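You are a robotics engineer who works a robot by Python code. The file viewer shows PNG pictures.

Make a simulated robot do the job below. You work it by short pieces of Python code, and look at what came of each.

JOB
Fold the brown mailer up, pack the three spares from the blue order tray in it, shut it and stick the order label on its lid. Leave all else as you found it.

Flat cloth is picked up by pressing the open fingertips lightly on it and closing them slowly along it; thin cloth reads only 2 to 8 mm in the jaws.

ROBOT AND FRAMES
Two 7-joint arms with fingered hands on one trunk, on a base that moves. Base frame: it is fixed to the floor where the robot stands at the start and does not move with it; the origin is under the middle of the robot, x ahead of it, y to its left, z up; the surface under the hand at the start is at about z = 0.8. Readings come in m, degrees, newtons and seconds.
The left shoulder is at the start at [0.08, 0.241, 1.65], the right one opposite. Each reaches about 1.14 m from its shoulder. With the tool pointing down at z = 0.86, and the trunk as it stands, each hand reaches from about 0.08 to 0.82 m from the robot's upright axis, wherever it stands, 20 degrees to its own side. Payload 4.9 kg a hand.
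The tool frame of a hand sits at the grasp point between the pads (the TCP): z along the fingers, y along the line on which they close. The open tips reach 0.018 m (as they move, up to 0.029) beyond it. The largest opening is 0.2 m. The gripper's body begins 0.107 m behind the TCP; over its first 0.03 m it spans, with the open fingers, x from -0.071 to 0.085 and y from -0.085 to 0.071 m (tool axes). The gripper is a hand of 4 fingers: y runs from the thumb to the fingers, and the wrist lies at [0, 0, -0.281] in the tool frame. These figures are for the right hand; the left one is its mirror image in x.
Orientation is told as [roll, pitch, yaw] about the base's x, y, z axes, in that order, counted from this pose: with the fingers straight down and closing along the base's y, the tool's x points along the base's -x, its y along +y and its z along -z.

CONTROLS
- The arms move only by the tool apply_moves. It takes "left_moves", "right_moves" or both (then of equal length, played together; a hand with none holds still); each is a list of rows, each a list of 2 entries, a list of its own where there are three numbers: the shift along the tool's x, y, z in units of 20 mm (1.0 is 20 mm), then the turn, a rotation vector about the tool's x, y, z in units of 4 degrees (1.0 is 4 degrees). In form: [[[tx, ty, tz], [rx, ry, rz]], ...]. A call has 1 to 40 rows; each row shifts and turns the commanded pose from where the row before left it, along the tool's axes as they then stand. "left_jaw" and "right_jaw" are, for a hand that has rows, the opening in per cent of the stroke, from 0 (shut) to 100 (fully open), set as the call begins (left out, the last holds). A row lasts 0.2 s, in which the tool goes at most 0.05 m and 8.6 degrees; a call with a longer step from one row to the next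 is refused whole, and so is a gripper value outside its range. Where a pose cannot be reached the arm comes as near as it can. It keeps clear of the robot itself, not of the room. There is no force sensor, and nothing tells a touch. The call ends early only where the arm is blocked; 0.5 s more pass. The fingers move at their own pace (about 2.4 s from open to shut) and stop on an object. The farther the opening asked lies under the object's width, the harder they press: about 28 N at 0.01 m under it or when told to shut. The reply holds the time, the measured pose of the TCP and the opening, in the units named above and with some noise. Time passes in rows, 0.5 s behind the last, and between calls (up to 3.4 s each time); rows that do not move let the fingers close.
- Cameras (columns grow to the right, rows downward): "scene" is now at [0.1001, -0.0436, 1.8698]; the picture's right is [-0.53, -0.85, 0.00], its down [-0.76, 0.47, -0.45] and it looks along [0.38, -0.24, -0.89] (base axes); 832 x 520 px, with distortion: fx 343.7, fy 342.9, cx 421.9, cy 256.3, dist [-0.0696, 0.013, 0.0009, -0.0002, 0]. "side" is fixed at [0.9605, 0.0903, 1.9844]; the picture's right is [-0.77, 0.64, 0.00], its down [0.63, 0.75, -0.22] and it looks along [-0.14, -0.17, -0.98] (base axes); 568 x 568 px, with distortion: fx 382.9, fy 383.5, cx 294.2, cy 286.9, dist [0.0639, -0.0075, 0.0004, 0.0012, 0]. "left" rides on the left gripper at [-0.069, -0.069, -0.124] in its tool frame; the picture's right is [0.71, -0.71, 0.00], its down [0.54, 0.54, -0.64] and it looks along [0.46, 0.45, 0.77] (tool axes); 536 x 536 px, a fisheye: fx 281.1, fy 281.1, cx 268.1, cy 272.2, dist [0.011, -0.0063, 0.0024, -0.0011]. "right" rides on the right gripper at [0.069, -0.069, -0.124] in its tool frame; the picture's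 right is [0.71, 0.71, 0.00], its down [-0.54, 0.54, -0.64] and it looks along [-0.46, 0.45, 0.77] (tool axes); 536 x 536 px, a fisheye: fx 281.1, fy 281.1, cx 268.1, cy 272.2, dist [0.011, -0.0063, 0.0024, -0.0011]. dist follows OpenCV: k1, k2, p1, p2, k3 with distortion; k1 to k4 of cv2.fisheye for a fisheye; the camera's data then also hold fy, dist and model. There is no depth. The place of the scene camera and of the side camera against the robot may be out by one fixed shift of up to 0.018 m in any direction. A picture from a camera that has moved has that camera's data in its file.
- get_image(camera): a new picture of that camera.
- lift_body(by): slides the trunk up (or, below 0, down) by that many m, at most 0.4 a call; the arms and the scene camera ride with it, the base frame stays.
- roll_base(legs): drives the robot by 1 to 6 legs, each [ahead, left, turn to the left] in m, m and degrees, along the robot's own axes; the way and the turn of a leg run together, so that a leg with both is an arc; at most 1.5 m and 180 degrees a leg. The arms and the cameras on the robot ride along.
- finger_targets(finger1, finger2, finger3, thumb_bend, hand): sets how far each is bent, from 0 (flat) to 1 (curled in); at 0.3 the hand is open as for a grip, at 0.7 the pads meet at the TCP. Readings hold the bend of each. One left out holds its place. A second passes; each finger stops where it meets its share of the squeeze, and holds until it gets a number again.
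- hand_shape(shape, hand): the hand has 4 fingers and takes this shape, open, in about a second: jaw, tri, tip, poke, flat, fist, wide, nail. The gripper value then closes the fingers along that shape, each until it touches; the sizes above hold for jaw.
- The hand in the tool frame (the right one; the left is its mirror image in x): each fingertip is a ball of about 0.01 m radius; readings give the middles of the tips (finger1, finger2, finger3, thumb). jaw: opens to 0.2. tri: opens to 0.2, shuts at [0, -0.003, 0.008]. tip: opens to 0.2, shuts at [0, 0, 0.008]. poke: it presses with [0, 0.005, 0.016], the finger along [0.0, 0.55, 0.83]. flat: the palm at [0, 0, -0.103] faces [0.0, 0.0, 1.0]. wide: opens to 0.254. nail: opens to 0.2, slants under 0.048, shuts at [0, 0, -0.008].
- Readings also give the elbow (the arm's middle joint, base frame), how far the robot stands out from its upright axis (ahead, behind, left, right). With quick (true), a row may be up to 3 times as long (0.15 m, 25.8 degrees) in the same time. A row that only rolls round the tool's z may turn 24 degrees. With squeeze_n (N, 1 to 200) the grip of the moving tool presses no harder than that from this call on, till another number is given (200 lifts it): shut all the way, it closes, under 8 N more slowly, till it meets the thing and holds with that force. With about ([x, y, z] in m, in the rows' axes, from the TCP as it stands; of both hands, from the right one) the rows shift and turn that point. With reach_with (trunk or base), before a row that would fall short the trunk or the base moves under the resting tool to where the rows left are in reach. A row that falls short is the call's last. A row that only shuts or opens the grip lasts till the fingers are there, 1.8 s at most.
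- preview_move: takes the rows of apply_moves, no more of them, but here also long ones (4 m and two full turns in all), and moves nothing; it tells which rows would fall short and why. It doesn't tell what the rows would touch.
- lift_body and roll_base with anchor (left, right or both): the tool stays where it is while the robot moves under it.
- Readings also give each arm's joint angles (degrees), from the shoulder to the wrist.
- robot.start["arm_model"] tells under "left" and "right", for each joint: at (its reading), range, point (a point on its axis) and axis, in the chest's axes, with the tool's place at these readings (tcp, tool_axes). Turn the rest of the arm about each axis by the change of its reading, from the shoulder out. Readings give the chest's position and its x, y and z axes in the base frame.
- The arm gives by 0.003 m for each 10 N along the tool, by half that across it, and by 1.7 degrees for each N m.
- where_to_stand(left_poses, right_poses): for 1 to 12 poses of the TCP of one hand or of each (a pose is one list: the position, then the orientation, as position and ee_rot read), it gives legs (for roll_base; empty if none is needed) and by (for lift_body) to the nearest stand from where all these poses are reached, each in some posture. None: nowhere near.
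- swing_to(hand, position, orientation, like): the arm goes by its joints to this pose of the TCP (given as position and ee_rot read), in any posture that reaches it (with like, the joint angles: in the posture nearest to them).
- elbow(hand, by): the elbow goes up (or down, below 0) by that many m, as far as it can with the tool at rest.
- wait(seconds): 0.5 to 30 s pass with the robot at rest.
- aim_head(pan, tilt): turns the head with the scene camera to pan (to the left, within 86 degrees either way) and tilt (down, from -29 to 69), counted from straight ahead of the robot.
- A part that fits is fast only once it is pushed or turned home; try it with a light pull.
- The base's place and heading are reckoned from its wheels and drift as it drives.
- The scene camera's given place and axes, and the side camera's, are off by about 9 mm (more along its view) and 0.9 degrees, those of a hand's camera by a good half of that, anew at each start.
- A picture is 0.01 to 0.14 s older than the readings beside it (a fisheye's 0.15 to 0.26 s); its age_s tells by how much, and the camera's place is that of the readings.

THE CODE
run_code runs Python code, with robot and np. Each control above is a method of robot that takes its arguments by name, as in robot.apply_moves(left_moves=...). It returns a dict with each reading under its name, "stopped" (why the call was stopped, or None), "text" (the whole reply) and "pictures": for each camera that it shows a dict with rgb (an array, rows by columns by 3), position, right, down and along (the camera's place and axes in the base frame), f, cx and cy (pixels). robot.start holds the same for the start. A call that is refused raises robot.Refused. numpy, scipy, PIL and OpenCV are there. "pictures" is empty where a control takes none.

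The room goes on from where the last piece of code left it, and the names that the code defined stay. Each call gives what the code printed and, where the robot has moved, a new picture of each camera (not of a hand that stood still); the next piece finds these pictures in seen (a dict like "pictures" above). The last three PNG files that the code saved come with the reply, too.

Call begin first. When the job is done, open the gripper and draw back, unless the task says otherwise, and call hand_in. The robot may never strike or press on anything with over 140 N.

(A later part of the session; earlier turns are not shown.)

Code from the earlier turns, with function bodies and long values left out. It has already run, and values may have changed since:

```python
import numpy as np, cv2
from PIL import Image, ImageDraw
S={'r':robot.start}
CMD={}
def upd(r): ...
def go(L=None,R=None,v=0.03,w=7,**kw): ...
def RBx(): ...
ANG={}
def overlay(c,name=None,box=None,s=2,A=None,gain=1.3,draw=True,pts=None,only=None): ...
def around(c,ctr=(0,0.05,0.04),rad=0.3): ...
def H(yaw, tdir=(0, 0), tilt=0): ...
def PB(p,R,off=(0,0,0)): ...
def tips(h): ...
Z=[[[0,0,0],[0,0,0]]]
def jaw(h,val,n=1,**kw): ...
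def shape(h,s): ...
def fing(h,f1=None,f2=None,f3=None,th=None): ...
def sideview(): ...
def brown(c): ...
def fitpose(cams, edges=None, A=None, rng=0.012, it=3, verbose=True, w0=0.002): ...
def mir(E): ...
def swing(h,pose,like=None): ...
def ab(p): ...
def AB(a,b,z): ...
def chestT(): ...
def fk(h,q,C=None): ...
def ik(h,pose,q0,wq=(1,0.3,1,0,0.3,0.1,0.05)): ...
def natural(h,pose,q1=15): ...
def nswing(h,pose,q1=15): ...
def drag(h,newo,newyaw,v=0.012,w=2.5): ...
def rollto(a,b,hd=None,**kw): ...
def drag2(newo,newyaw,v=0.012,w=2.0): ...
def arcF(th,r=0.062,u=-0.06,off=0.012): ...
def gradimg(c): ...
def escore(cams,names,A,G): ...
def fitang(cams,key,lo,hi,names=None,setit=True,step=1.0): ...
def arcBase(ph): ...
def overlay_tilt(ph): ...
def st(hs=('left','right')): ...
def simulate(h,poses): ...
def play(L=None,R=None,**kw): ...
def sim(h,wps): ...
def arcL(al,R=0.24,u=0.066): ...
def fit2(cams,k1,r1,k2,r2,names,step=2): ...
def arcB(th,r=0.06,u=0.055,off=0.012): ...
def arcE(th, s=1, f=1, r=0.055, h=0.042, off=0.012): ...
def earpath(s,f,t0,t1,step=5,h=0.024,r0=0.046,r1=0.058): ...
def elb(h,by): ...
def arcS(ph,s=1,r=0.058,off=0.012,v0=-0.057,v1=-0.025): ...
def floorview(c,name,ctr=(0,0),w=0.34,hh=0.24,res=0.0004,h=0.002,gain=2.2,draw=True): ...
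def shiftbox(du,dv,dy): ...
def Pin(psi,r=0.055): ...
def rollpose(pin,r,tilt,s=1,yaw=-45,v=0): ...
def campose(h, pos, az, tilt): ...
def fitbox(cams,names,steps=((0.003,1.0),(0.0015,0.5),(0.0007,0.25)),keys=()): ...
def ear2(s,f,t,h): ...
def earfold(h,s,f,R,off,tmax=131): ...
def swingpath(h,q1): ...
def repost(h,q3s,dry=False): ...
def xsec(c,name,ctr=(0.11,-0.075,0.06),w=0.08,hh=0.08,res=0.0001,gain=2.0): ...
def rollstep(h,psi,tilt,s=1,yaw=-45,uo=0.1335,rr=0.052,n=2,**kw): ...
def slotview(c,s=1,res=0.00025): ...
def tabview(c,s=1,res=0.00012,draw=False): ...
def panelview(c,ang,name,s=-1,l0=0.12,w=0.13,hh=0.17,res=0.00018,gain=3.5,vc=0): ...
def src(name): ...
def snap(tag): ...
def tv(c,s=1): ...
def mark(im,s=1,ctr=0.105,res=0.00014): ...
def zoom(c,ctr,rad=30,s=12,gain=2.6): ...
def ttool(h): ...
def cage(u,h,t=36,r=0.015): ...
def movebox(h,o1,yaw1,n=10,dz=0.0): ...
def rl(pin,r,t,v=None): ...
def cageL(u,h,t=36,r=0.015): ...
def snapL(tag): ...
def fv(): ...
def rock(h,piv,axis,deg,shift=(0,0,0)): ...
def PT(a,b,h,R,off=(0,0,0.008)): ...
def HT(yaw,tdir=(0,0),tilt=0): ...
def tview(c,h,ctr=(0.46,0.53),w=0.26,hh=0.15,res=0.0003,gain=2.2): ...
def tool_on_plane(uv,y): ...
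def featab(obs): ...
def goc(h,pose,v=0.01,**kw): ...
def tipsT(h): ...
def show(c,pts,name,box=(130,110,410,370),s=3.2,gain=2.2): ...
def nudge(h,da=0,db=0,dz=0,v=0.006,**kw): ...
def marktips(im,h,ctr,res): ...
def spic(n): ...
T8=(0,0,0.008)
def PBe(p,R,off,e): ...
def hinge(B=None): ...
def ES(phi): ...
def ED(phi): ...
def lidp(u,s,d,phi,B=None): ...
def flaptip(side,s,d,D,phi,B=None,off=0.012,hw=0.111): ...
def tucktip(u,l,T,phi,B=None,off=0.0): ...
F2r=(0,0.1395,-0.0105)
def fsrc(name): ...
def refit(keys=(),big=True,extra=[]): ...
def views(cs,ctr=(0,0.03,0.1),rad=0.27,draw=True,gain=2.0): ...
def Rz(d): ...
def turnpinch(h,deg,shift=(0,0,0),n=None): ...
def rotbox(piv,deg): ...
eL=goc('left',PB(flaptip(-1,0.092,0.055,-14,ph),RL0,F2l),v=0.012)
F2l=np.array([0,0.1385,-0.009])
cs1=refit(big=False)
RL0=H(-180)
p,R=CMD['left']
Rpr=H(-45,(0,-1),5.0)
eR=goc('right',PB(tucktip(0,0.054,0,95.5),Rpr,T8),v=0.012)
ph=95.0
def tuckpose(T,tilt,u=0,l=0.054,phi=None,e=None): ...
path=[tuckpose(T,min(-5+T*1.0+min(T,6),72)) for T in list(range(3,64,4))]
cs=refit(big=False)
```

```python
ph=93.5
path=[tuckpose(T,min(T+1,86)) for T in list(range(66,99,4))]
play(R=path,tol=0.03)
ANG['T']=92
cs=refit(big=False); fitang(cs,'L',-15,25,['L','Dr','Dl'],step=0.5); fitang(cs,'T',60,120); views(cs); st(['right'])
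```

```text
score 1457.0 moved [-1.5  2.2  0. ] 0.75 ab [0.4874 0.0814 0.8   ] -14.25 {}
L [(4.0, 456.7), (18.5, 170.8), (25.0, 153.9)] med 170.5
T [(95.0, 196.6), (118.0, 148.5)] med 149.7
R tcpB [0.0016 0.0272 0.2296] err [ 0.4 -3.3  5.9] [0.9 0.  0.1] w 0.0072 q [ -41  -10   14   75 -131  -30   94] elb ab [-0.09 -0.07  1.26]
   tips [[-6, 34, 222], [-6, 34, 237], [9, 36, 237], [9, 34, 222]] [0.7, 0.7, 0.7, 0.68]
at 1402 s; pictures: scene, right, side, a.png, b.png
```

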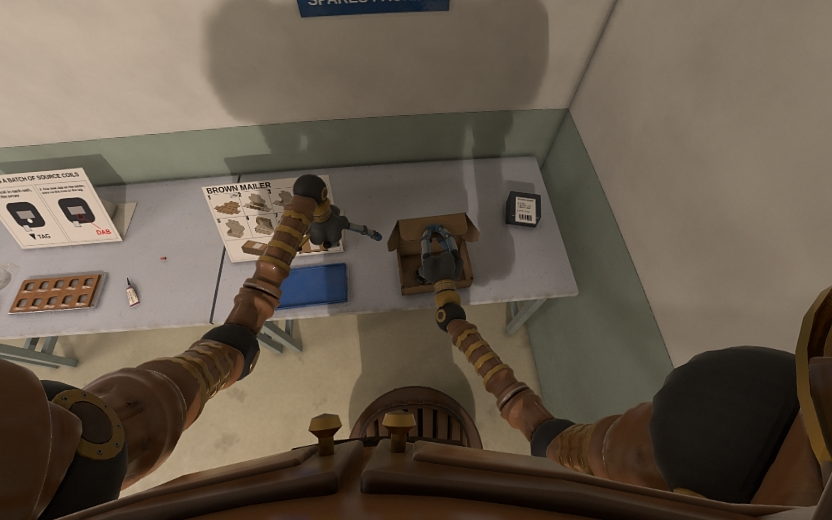

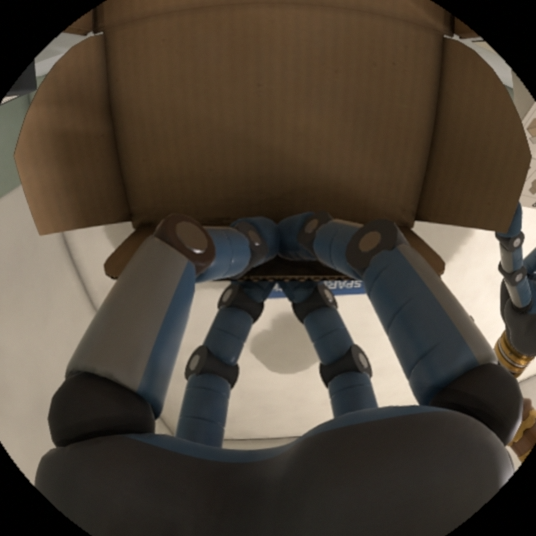

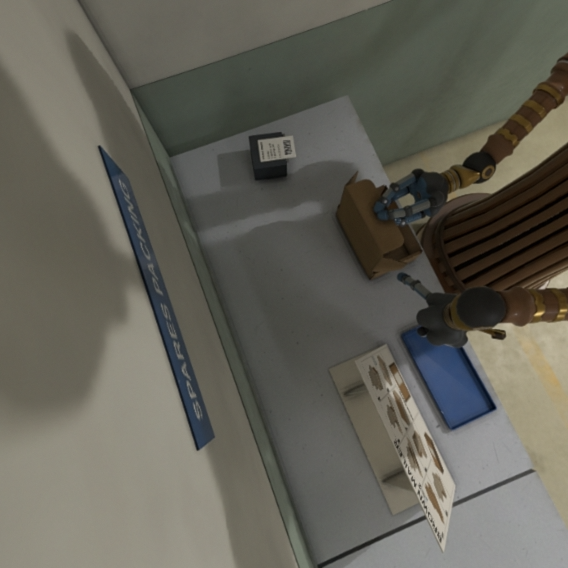

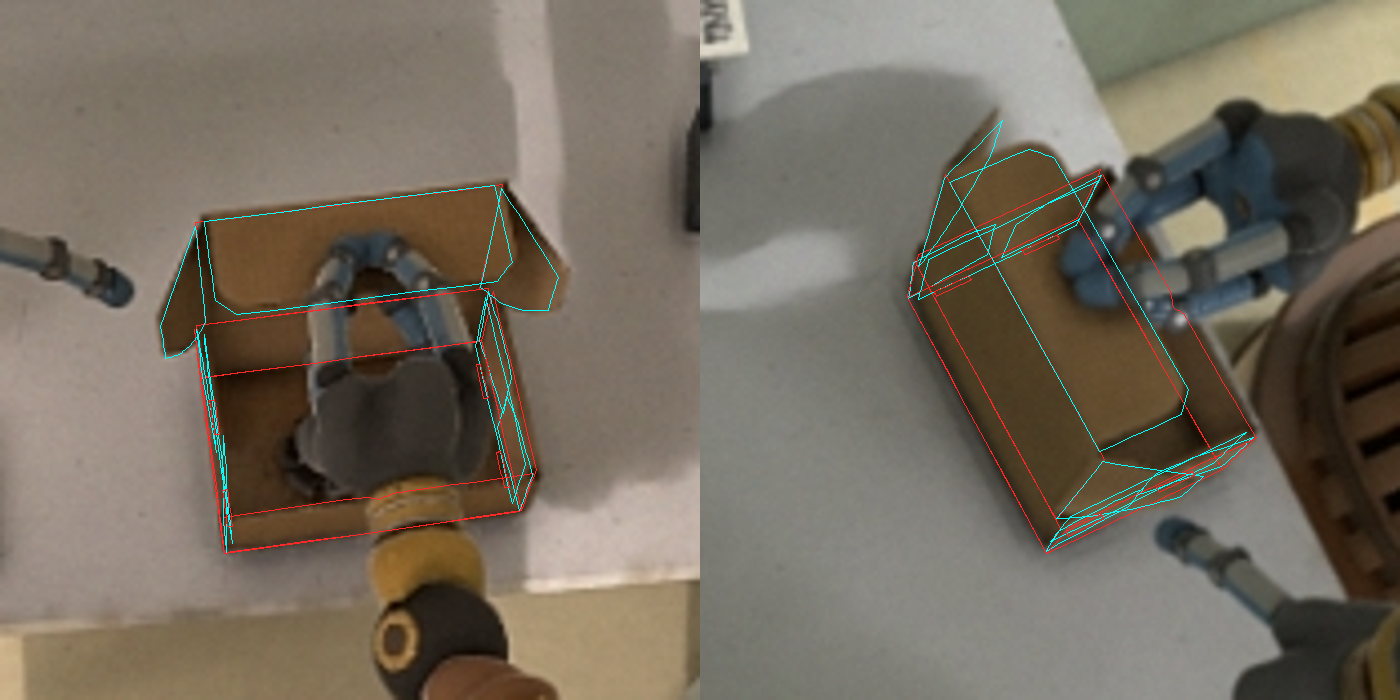

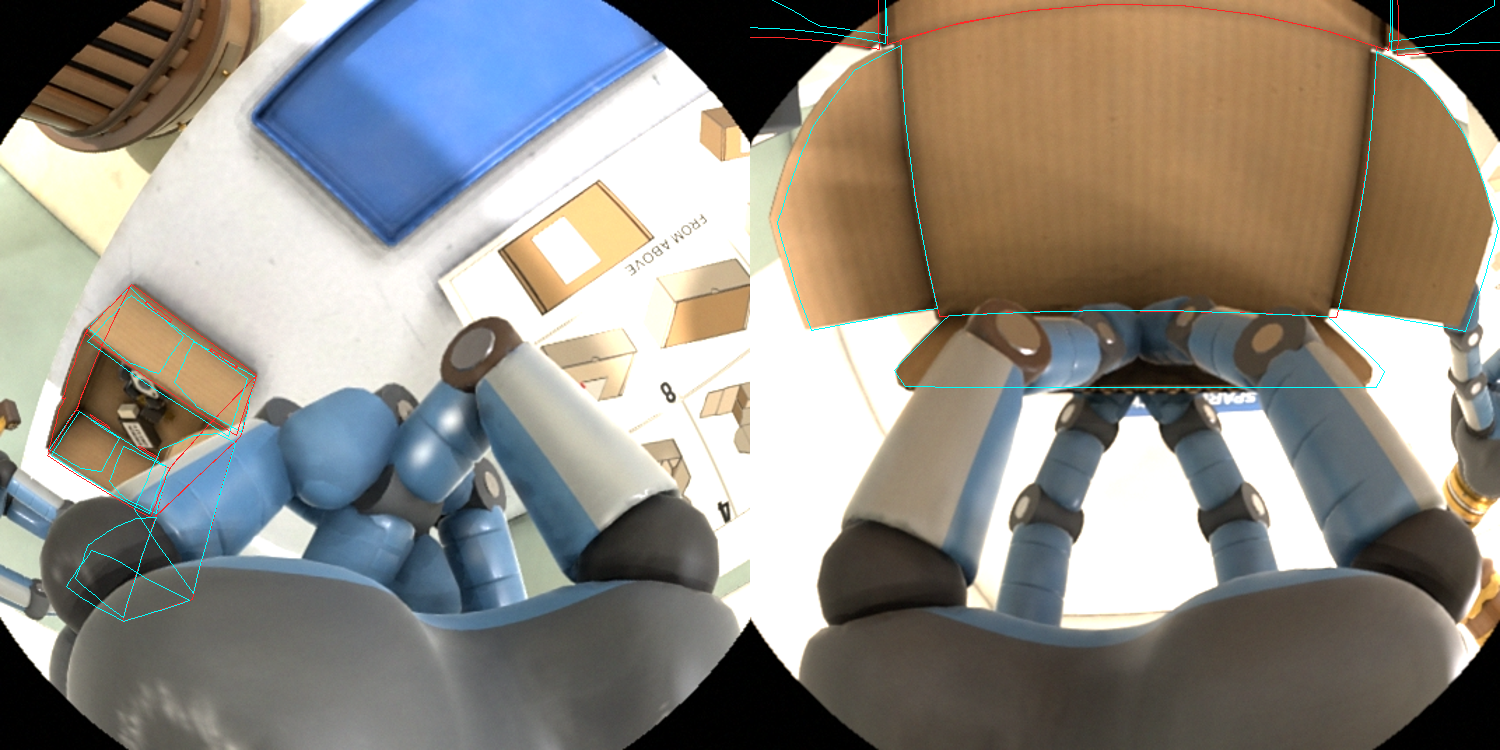

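```python
path=[tuckpose(T,min(T-2,86)) for T in list(range(94,65,-4))]
play(R=path,tol=0.03)
jaw('right',22,n=5)
p,R=CMD['right']
go(R=[(p-R[:,2]*0.06,R)],v=0.015)
cs=refit(big=False); fitang(cs,'L',-15,25,['L','Dr','Dl'],step=0.5); fitang(cs,'T',40,100); fitang(cs,'Dr',40,90); fitang(cs,'Dl',40,90); views(cs); st(['right'])
```

```text
score 1410.5 moved [0.7 0.7 0. ] -0.5 ab [0.4881 0.0807 0.8   ] -14.75 {}
L [(2.5, 507.2), (25.0, 137.4)] med 234.1
T [(58.0, 223.4), (86.0, 190.8), (78.0, 182.3)] med 178.5
Dr [(61.0, 107.6), (40.0, 97.8), (76.0, 86.6)] med 95.4
Dl [(60.0, 181.8), (85.0, 106.5)] med 112.1
R tcpB [-0.0019 -0.0169  0.2823] err [-0.6 -1.8  0.2] [ 0.2 -0.2 -0.3] w 0.0435 q [-30 -19   5 106 -36 -30  -2] elb ab [-0.16 -0.09  1.27]
   tips [[-24, -19, 259], [-24, 0, 299], [21, 0, 299], [20, -19, 260]] [0.61, 0.61, 0.61, 0.61]
at 1408 s; pictures: scene, right, side, a.png, b.png
```

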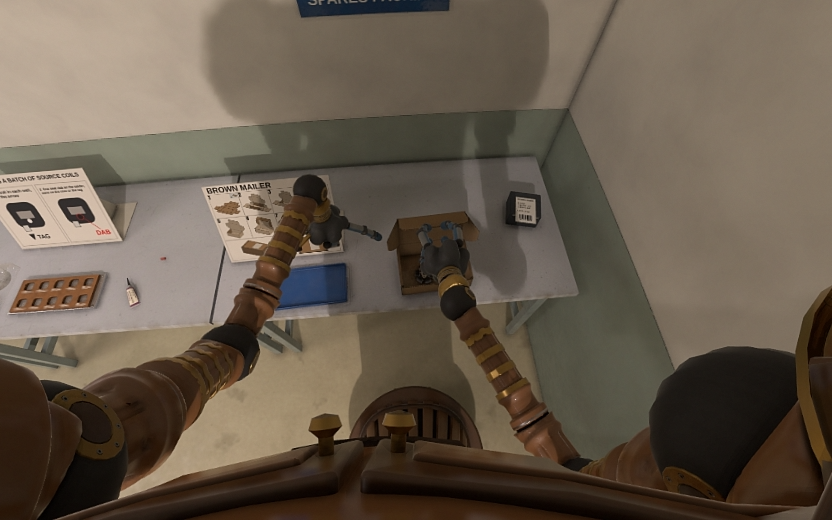

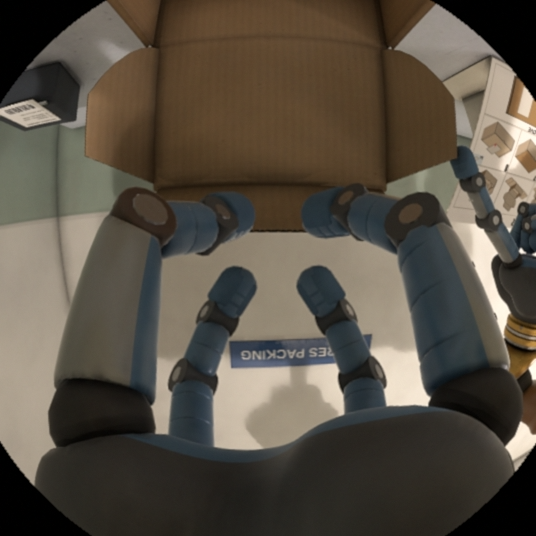

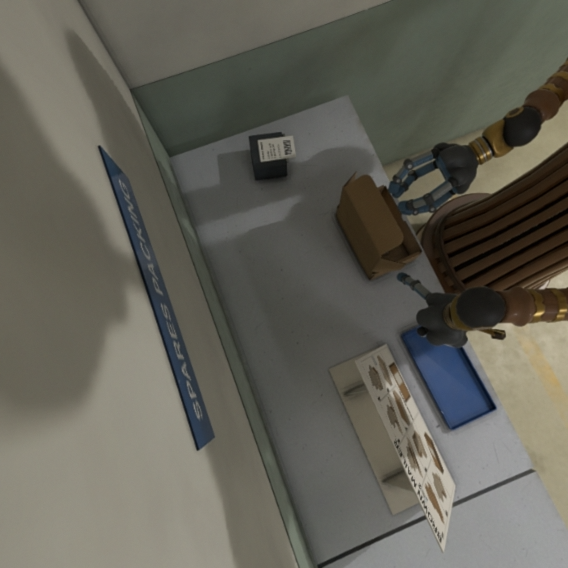

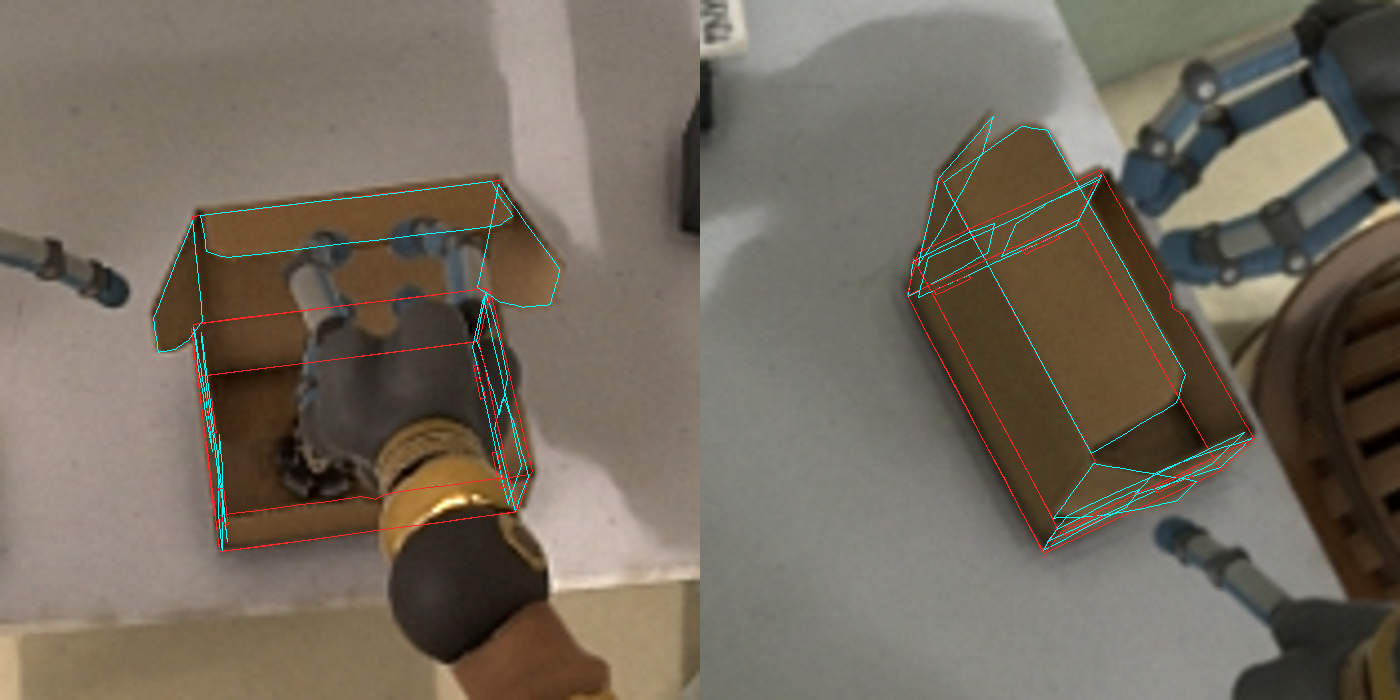

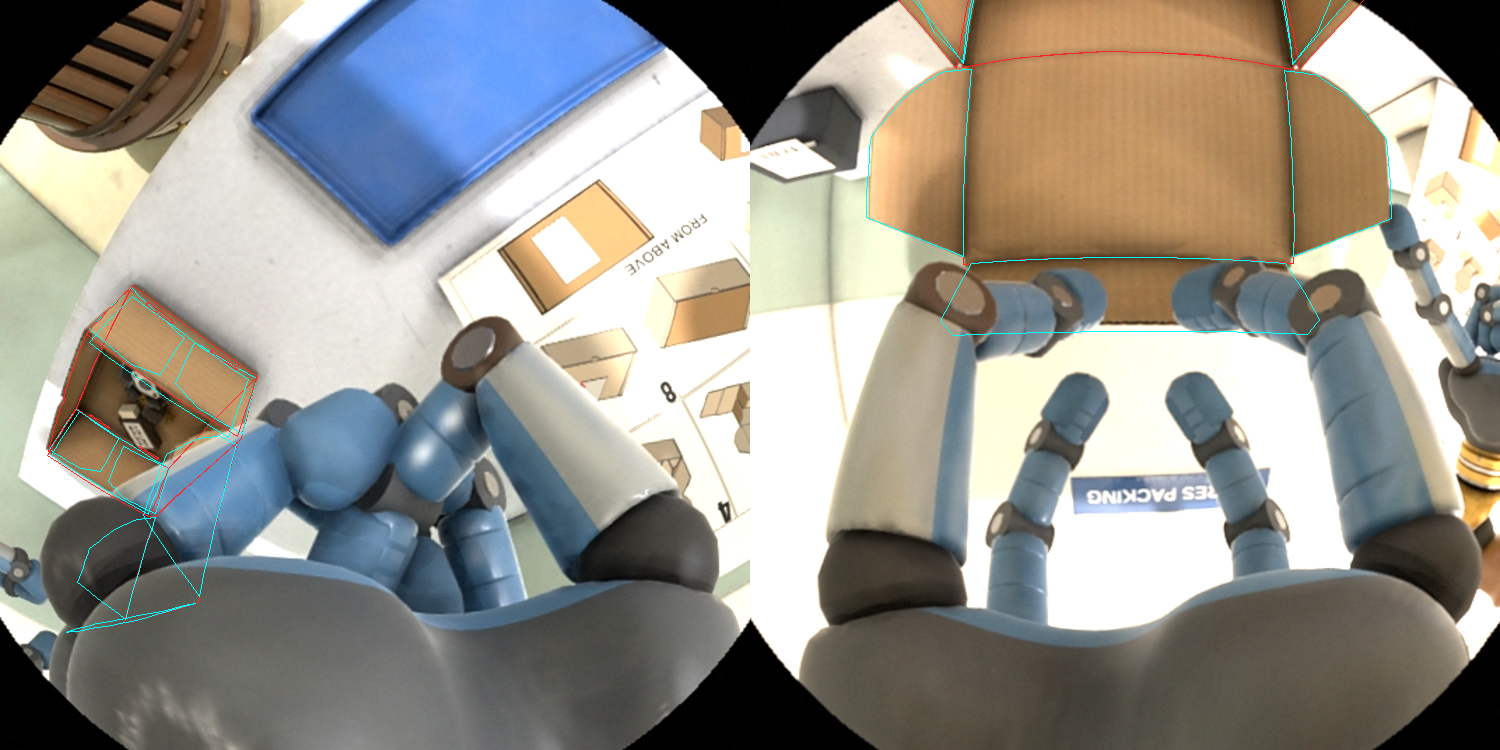

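```python
ANG['T']=61
go(R=[PB((0.02,-0.05,0.33),H(-45,(0,1),45)),PB((0.14,-0.03,0.36),H(-30)),PB((0.30,0.03,0.33),H(0))],v=0.03)
shape('right','fist'); fing('right',f2=0.0)
RR0=H(0); RL0=H(-180); ph=91
go(R=[PB(flaptip(1,0.115,0.04,61,ph)+np.array([0.025,0,0.05]),RR0,F2r),PB(flaptip(1,0.115,0.04,61,ph)+np.array([0.02,0,0]),RR0,F2r)],
   L=[PB(flaptip(-1,0.115,0.04,61,ph)+np.array([-0.025,0,0.01]),RL0,F2l),PB(flaptip(-1,0.115,0.04,61,ph)+np.array([-0.02,0,0]),RL0,F2l)],v=0.02)
cs=refit(big=False); fitang(cs,'L',-15,25,['L','Dr','Dl'],step=0.5); fitang(cs,'T',40,100); fitang(cs,'Dr',40,90); fitang(cs,'Dl',40,90); views(cs); st()
```

```text
score 1940.9 moved [-0.  -2.2  0. ] 0.0 ab [0.4859 0.0806 0.8   ] -14.75 {}
L [(1.0, 395.1), (16.0, 206.0), (25.0, 188.9)] med 170.1
T [(61.0, 210.4), (77.0, 186.5)] med 153.9
Dr [(59.0, 115.8), (78.0, 73.9), (90.0, 59.0)] med 81.3
Dl [(58.0, 115.2), (87.0, 70.2)] med 73.7
L tcpB [-0.3007  0.0589  0.1887] err [-1.3 -0.1  1.4] [-0.   0.1  0.2] w 0.0024 q [ 36  24 -57  78  19 -91 -65] elb ab [0.13 0.52 1.3 ]
   tips [[-297, 75, 282], [-161, 59, 198], [-304, 39, 256], [-292, 59, 276]] [1.0, 0.0, 1.0, 1.0]
R tcpB [0.2998 0.0587 0.1865] err [-0.6 -0.3  0.7] [0. 0. 0.] w 0.0021 q [ -14   33   50   62  -25  -85 -124] elb ab [ 0.19 -0.02  1.34]
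   tips [[296, 74, 277], [185, 58, 181], [302, 40, 248], [293, 59, 271]] [1.0, 0.26, 1.0, 1.0]
at 1420 s; pictures: scene, right, left, side, a.png, b.png
```

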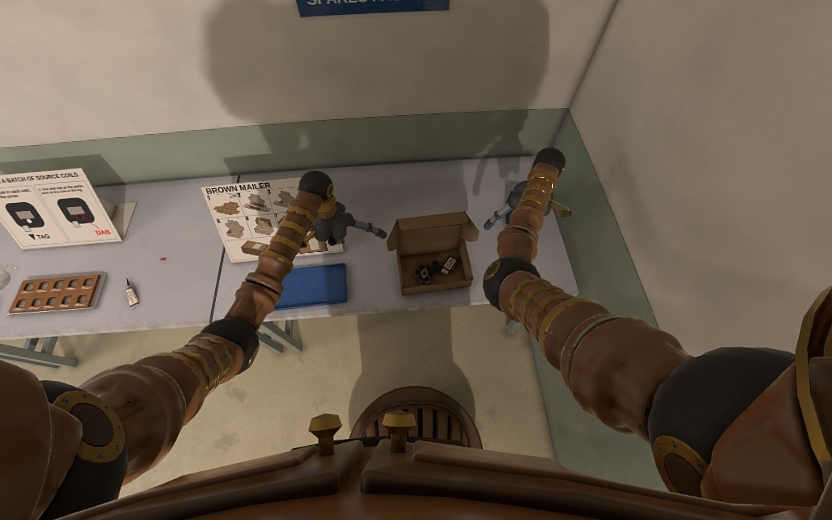

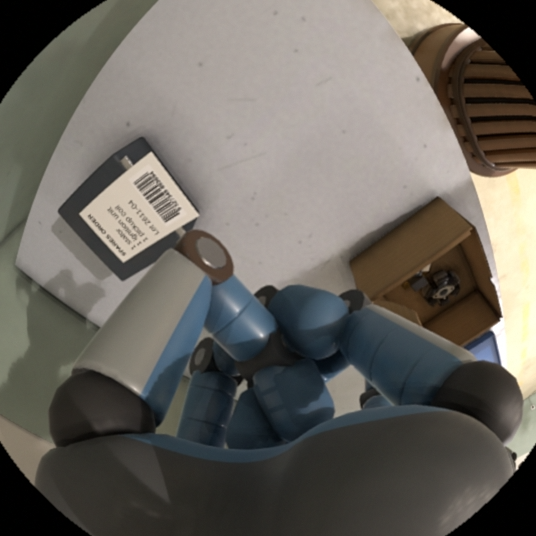

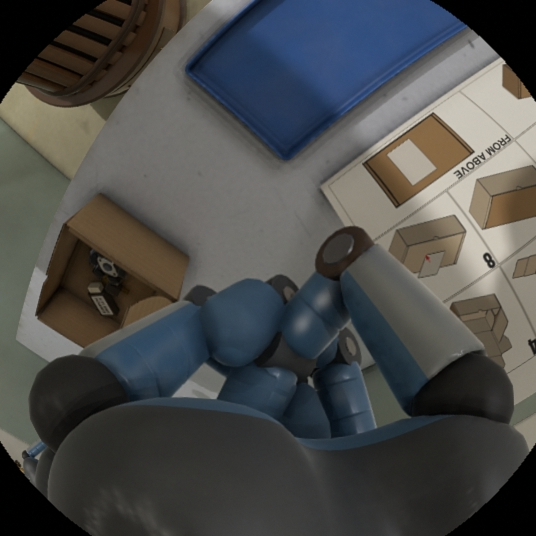

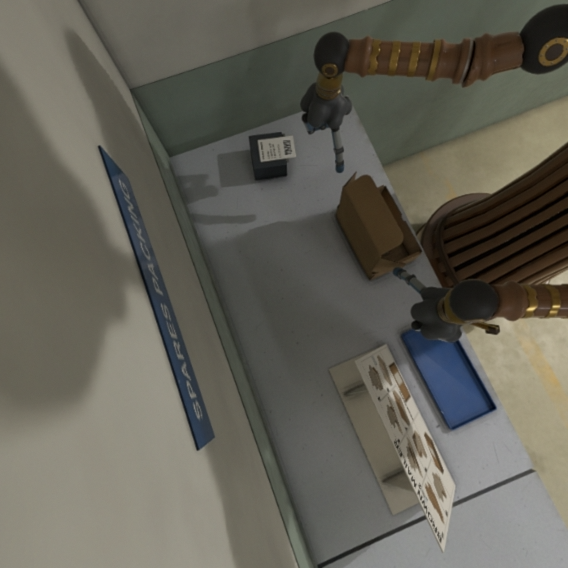

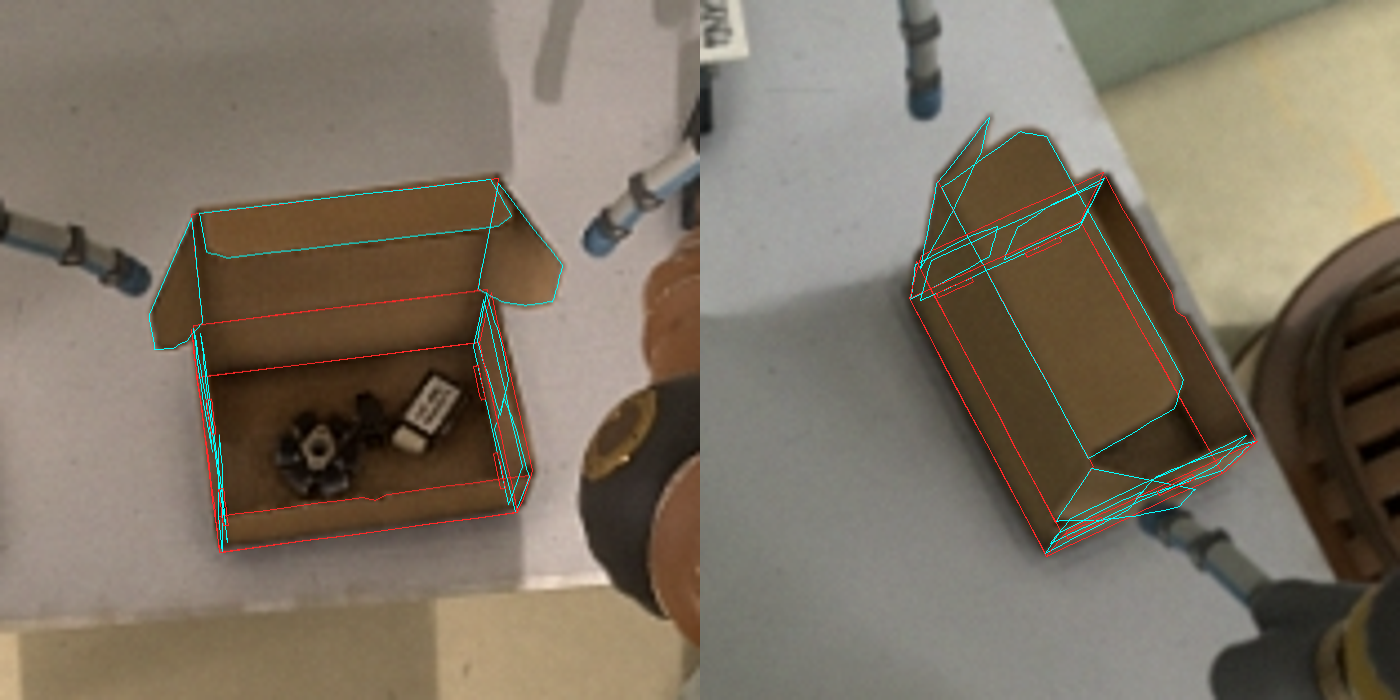

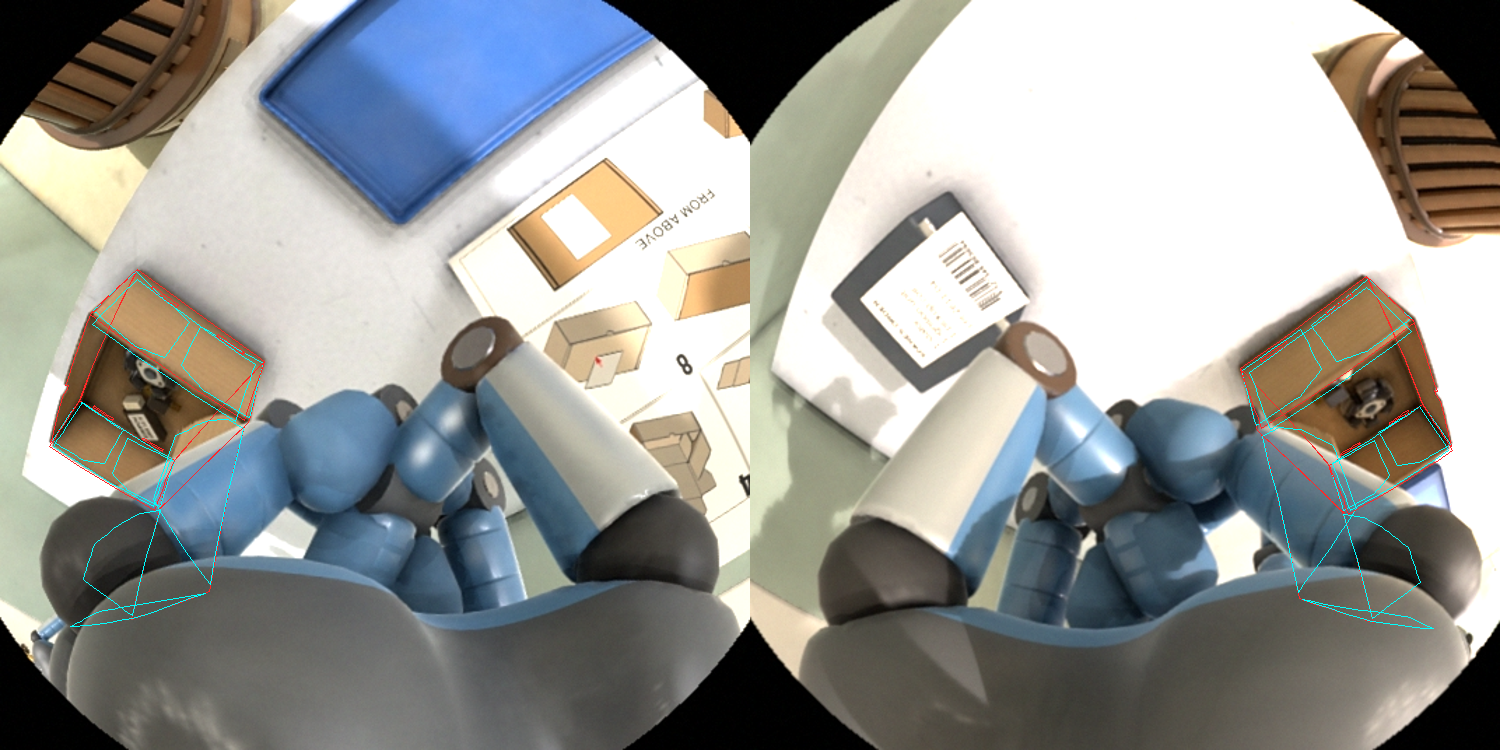

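```python
upd(robot.apply_moves(right_moves=Z,left_moves=Z,squeeze_n=200))
fing('right',f2=0.0); upd(robot.wait(seconds=0.6)); st()
print(S['r']['right_fingertips'],S['r']['left_fingertips'])
```

```text
L tcpB [-0.3007  0.0589  0.1888] err [-1.3 -0.1  1.5] [-0.   0.1  0.2] w 0.0029 q [ 36  24 -57  78  19 -91 -65] elb ab [0.13 0.52 1.3 ]
   tips [[-297, 75, 281], [-161, 59, 198], [-304, 37, 257], [-290, 59, 276]] [1.0, 0.0, 1.0, 1.0]
R tcpB [0.2997 0.0587 0.1865] err [-0.7 -0.3  0.7] [0. 0. 0.] w 0.0022 q [ -14   33   50   62  -25  -85 -124] elb ab [ 0.19 -0.02  1.34]
   tips [[296, 74, 277], [160, 58, 196], [301, 40, 248], [292, 59, 271]] [1.0, 0.0, 1.0, 1.0]
[[-0.0156, 0.0037, -0.0909], [0.0005, 0.14, -0.0098], [0.0189, -0.0018, -0.061], [-0.0001, 0.0072, -0.0845]] [[0.0157, 0.0036, -0.0918], [-0.0002, 0.1397, -0.0097], [-0.0215, -0.0039, -0.0686], [0.0, 0.0108, -0.0874]]
at 1422 s; pictures: scene, side
```

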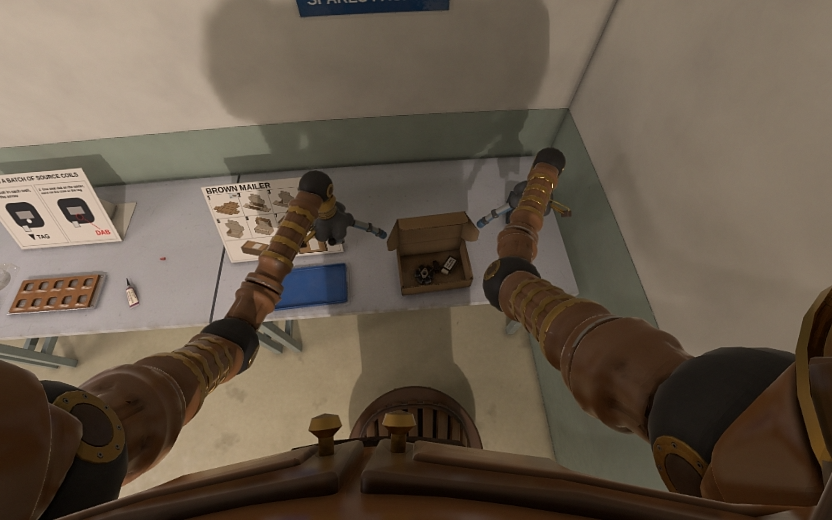

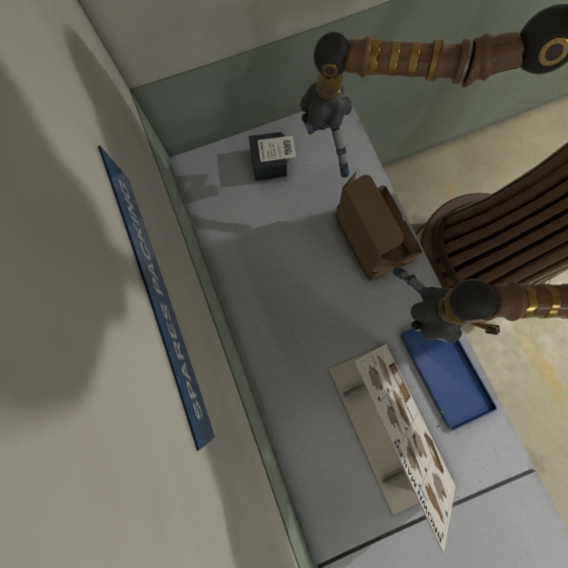

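```python
F2l=np.array([0,0.1395,-0.0097]); F2r=np.array([0,0.1395,-0.0100])
EE={'left':np.zeros(3),'right':np.zeros(3)}
SD=(0.115,0.04)
def two(D,phi,Dl=None):
    return (PBe(flaptip(-1,SD[0],SD[1],D if Dl is None else Dl,phi,off=0.014),RL0,F2l,EE['left']),PBe(flaptip(1,SD[0],SD[1],D,phi,off=0.014),RR0,F2r,EE['right']))
def playtwo(seq):
    P=[two(*x) for x in seq]; play(L=[p[0] for p in P],R=[p[1] for p in P],tol=0.03)
def tiperr(D,phi,upd_=False):
    for h,sg in (('left',-1),('right',1)):
        e=flaptip(sg,SD[0],SD[1],D,phi,off=0.014)-tips(h)[1]; print(h,'tip',np.round(tips(h)[1]*1000,1),'want-is',np.round(e*1000,1))
        if upd_: EE[h]=EE[h]+RBx()@e
l,r=two(48,92); go(L=[l],R=[r],v=0.006); tiperr(48,92,True)
playtwo([(D,92) for D in (52,56,60,65,70,75,80,85,90,93)]); tiperr(93,92)
ANG['Dr']=ANG['Dl']=93
def lidfit(cs,Lr=(-10,40),Dr=(80,110),Tr=(40,115)):
    fitang(cs,'L',Lr[0],Lr[1],['L','T','Dr','Dl'],step=0.5); fitang(cs,'T',*Tr); fitang(cs,'Dr',*Dr); fitang(cs,'Dl',*Dr); print('phi',180-ANG['B']-ANG['L'])
cs=refit(big=False); lidfit(cs); views(cs)
```

```text
left tip [-150.2   68.4  196.8] want-is [ 2.  -0.7 -0.3]
right tip [148.   64.9 198.3] want-is [ 0.2  2.7 -1.8]
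left tip [-126.7   45.1  195.9] want-is [3.8 2.2 1.3]
right tip [126.   49.7 195.9] want-is [-3.1 -2.4  1.3]
score 2082.8 moved [0.  0.7 0. ] 0.0 ab [0.4866 0.0806 0.8   ] -14.75 {}
L [(0.0, 573.0), (20.0, 394.0), (39.5, 390.4)] med 317.6
T [(62.0, 201.8), (77.0, 178.3), (87.0, 159.0)] med 147.0
Dr [(103.0, 96.9), (88.0, 96.3)] med 92.5
Dl [(88.0, 144.1), (108.0, 97.3)] med 96.5
phi 93.5
at 1428 s; pictures: scene, right, left, side, a.png, b.png
```

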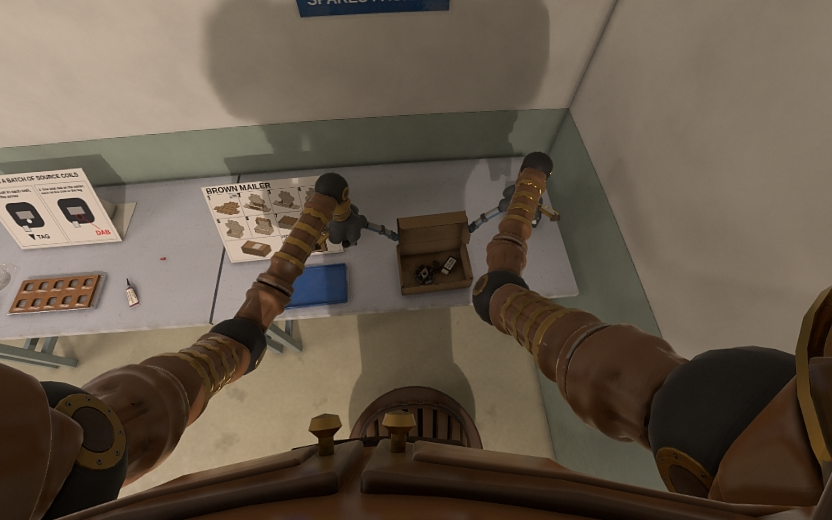

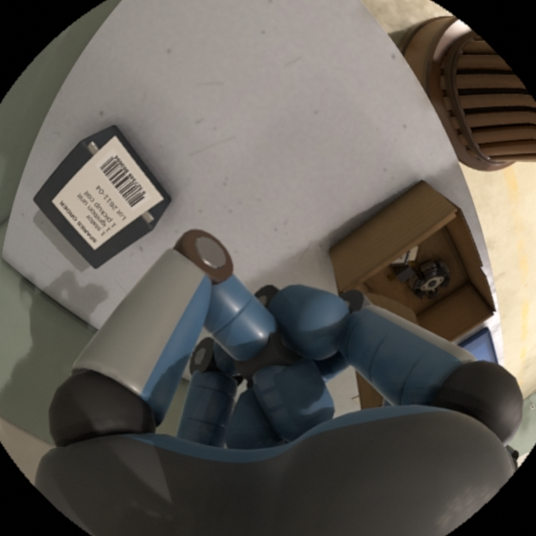

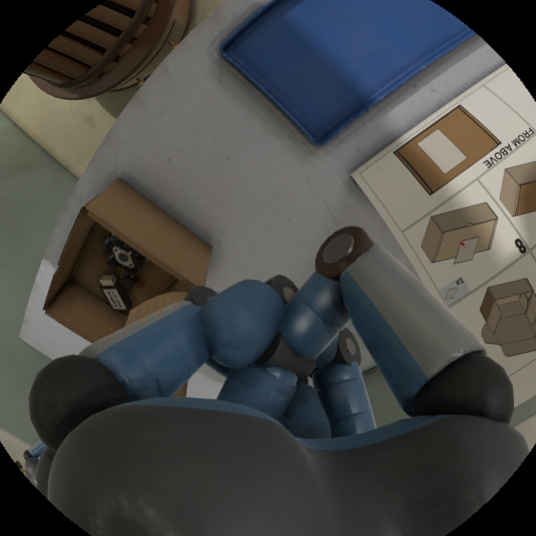

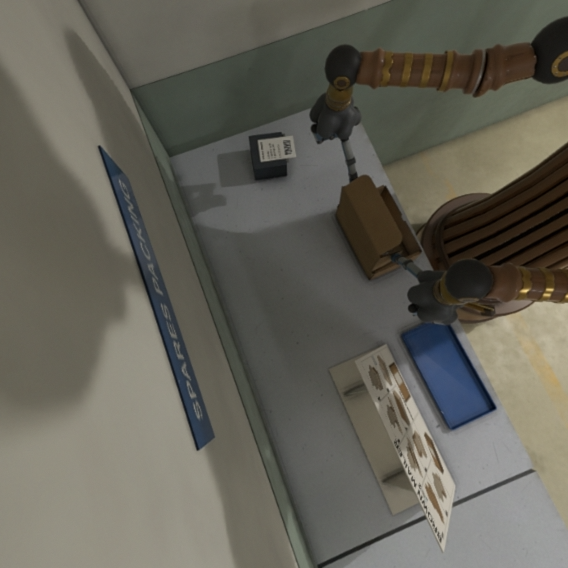

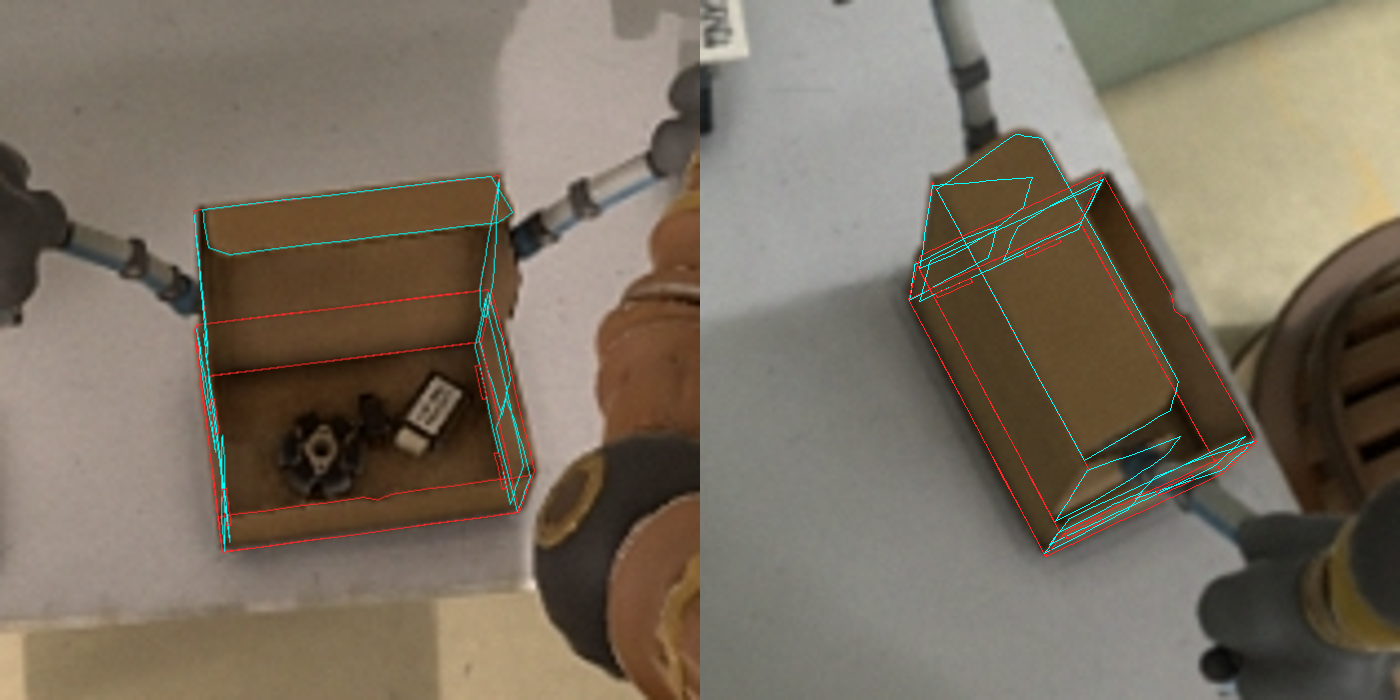

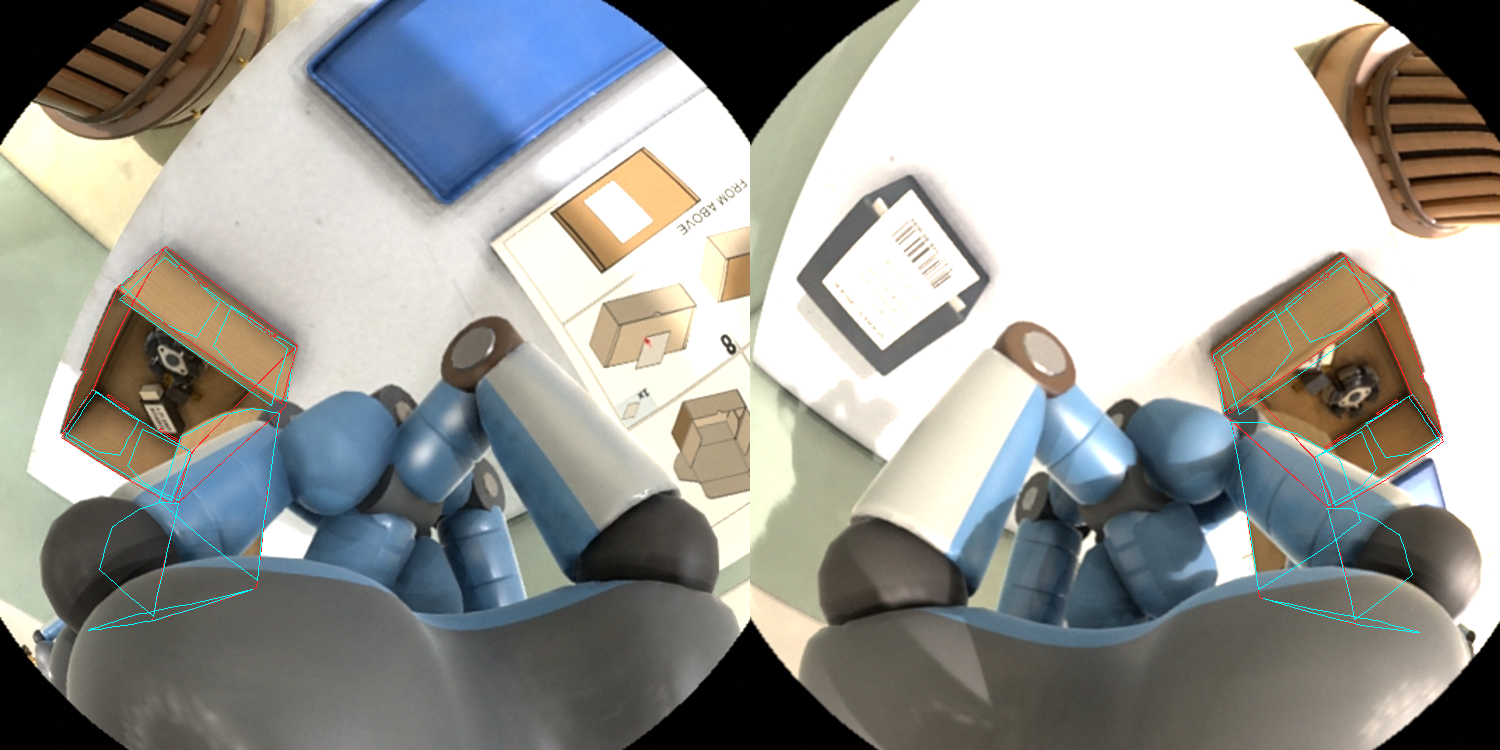

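```python
tiperr(93,92,True)
playtwo([(93,92),(94,92)]); tiperr(94,92)
playtwo([(94,p) for p in (90,88,86,84,82,80,78,76)]); tiperr(94,76)
ANG['Dr']=ANG['Dl']=93; ANG['L']=17
cs=refit(big=False); lidfit(cs,Lr=(0,30),Dr=(84,99)); views(cs)
```

```text
left tip [-126.2   43.8  197.7] want-is [ 3.3  3.5 -0.5]
right tip [125.7  47.  194.6] want-is [-2.8  0.3  2.6]
left tip [-119.    56.1  198.9] want-is [-3.2 -9.  -1.7]
right tip [124.4  40.  198.1] want-is [-2.2  7.1 -0.9]
left tip [-116.6   21.6  184.3] want-is [-5.5 -5.2 -1.8]
right tip [122.1  10.2 182.6] want-is [ 0.   6.3 -0. ]
score 1753.3 moved [3. 3. 0.] 0.0 ab [0.4898 0.0778 0.8   ] -14.75 {}
L [(0.0, 485.5), (12.0, 231.6), (18.5, 171.7)] med 160.1
T [(58.0, 216.0), (40.0, 133.1), (113.0, 116.6)] med 148.7
Dr [(84.0, 84.4), (97.0, 76.5)] med 74.9
Dl [(94.0, 56.2), (85.0, 54.4)] med 52.3
phi 93.5
at 1432 s; pictures: scene, right, left, side, a.png, b.png
```

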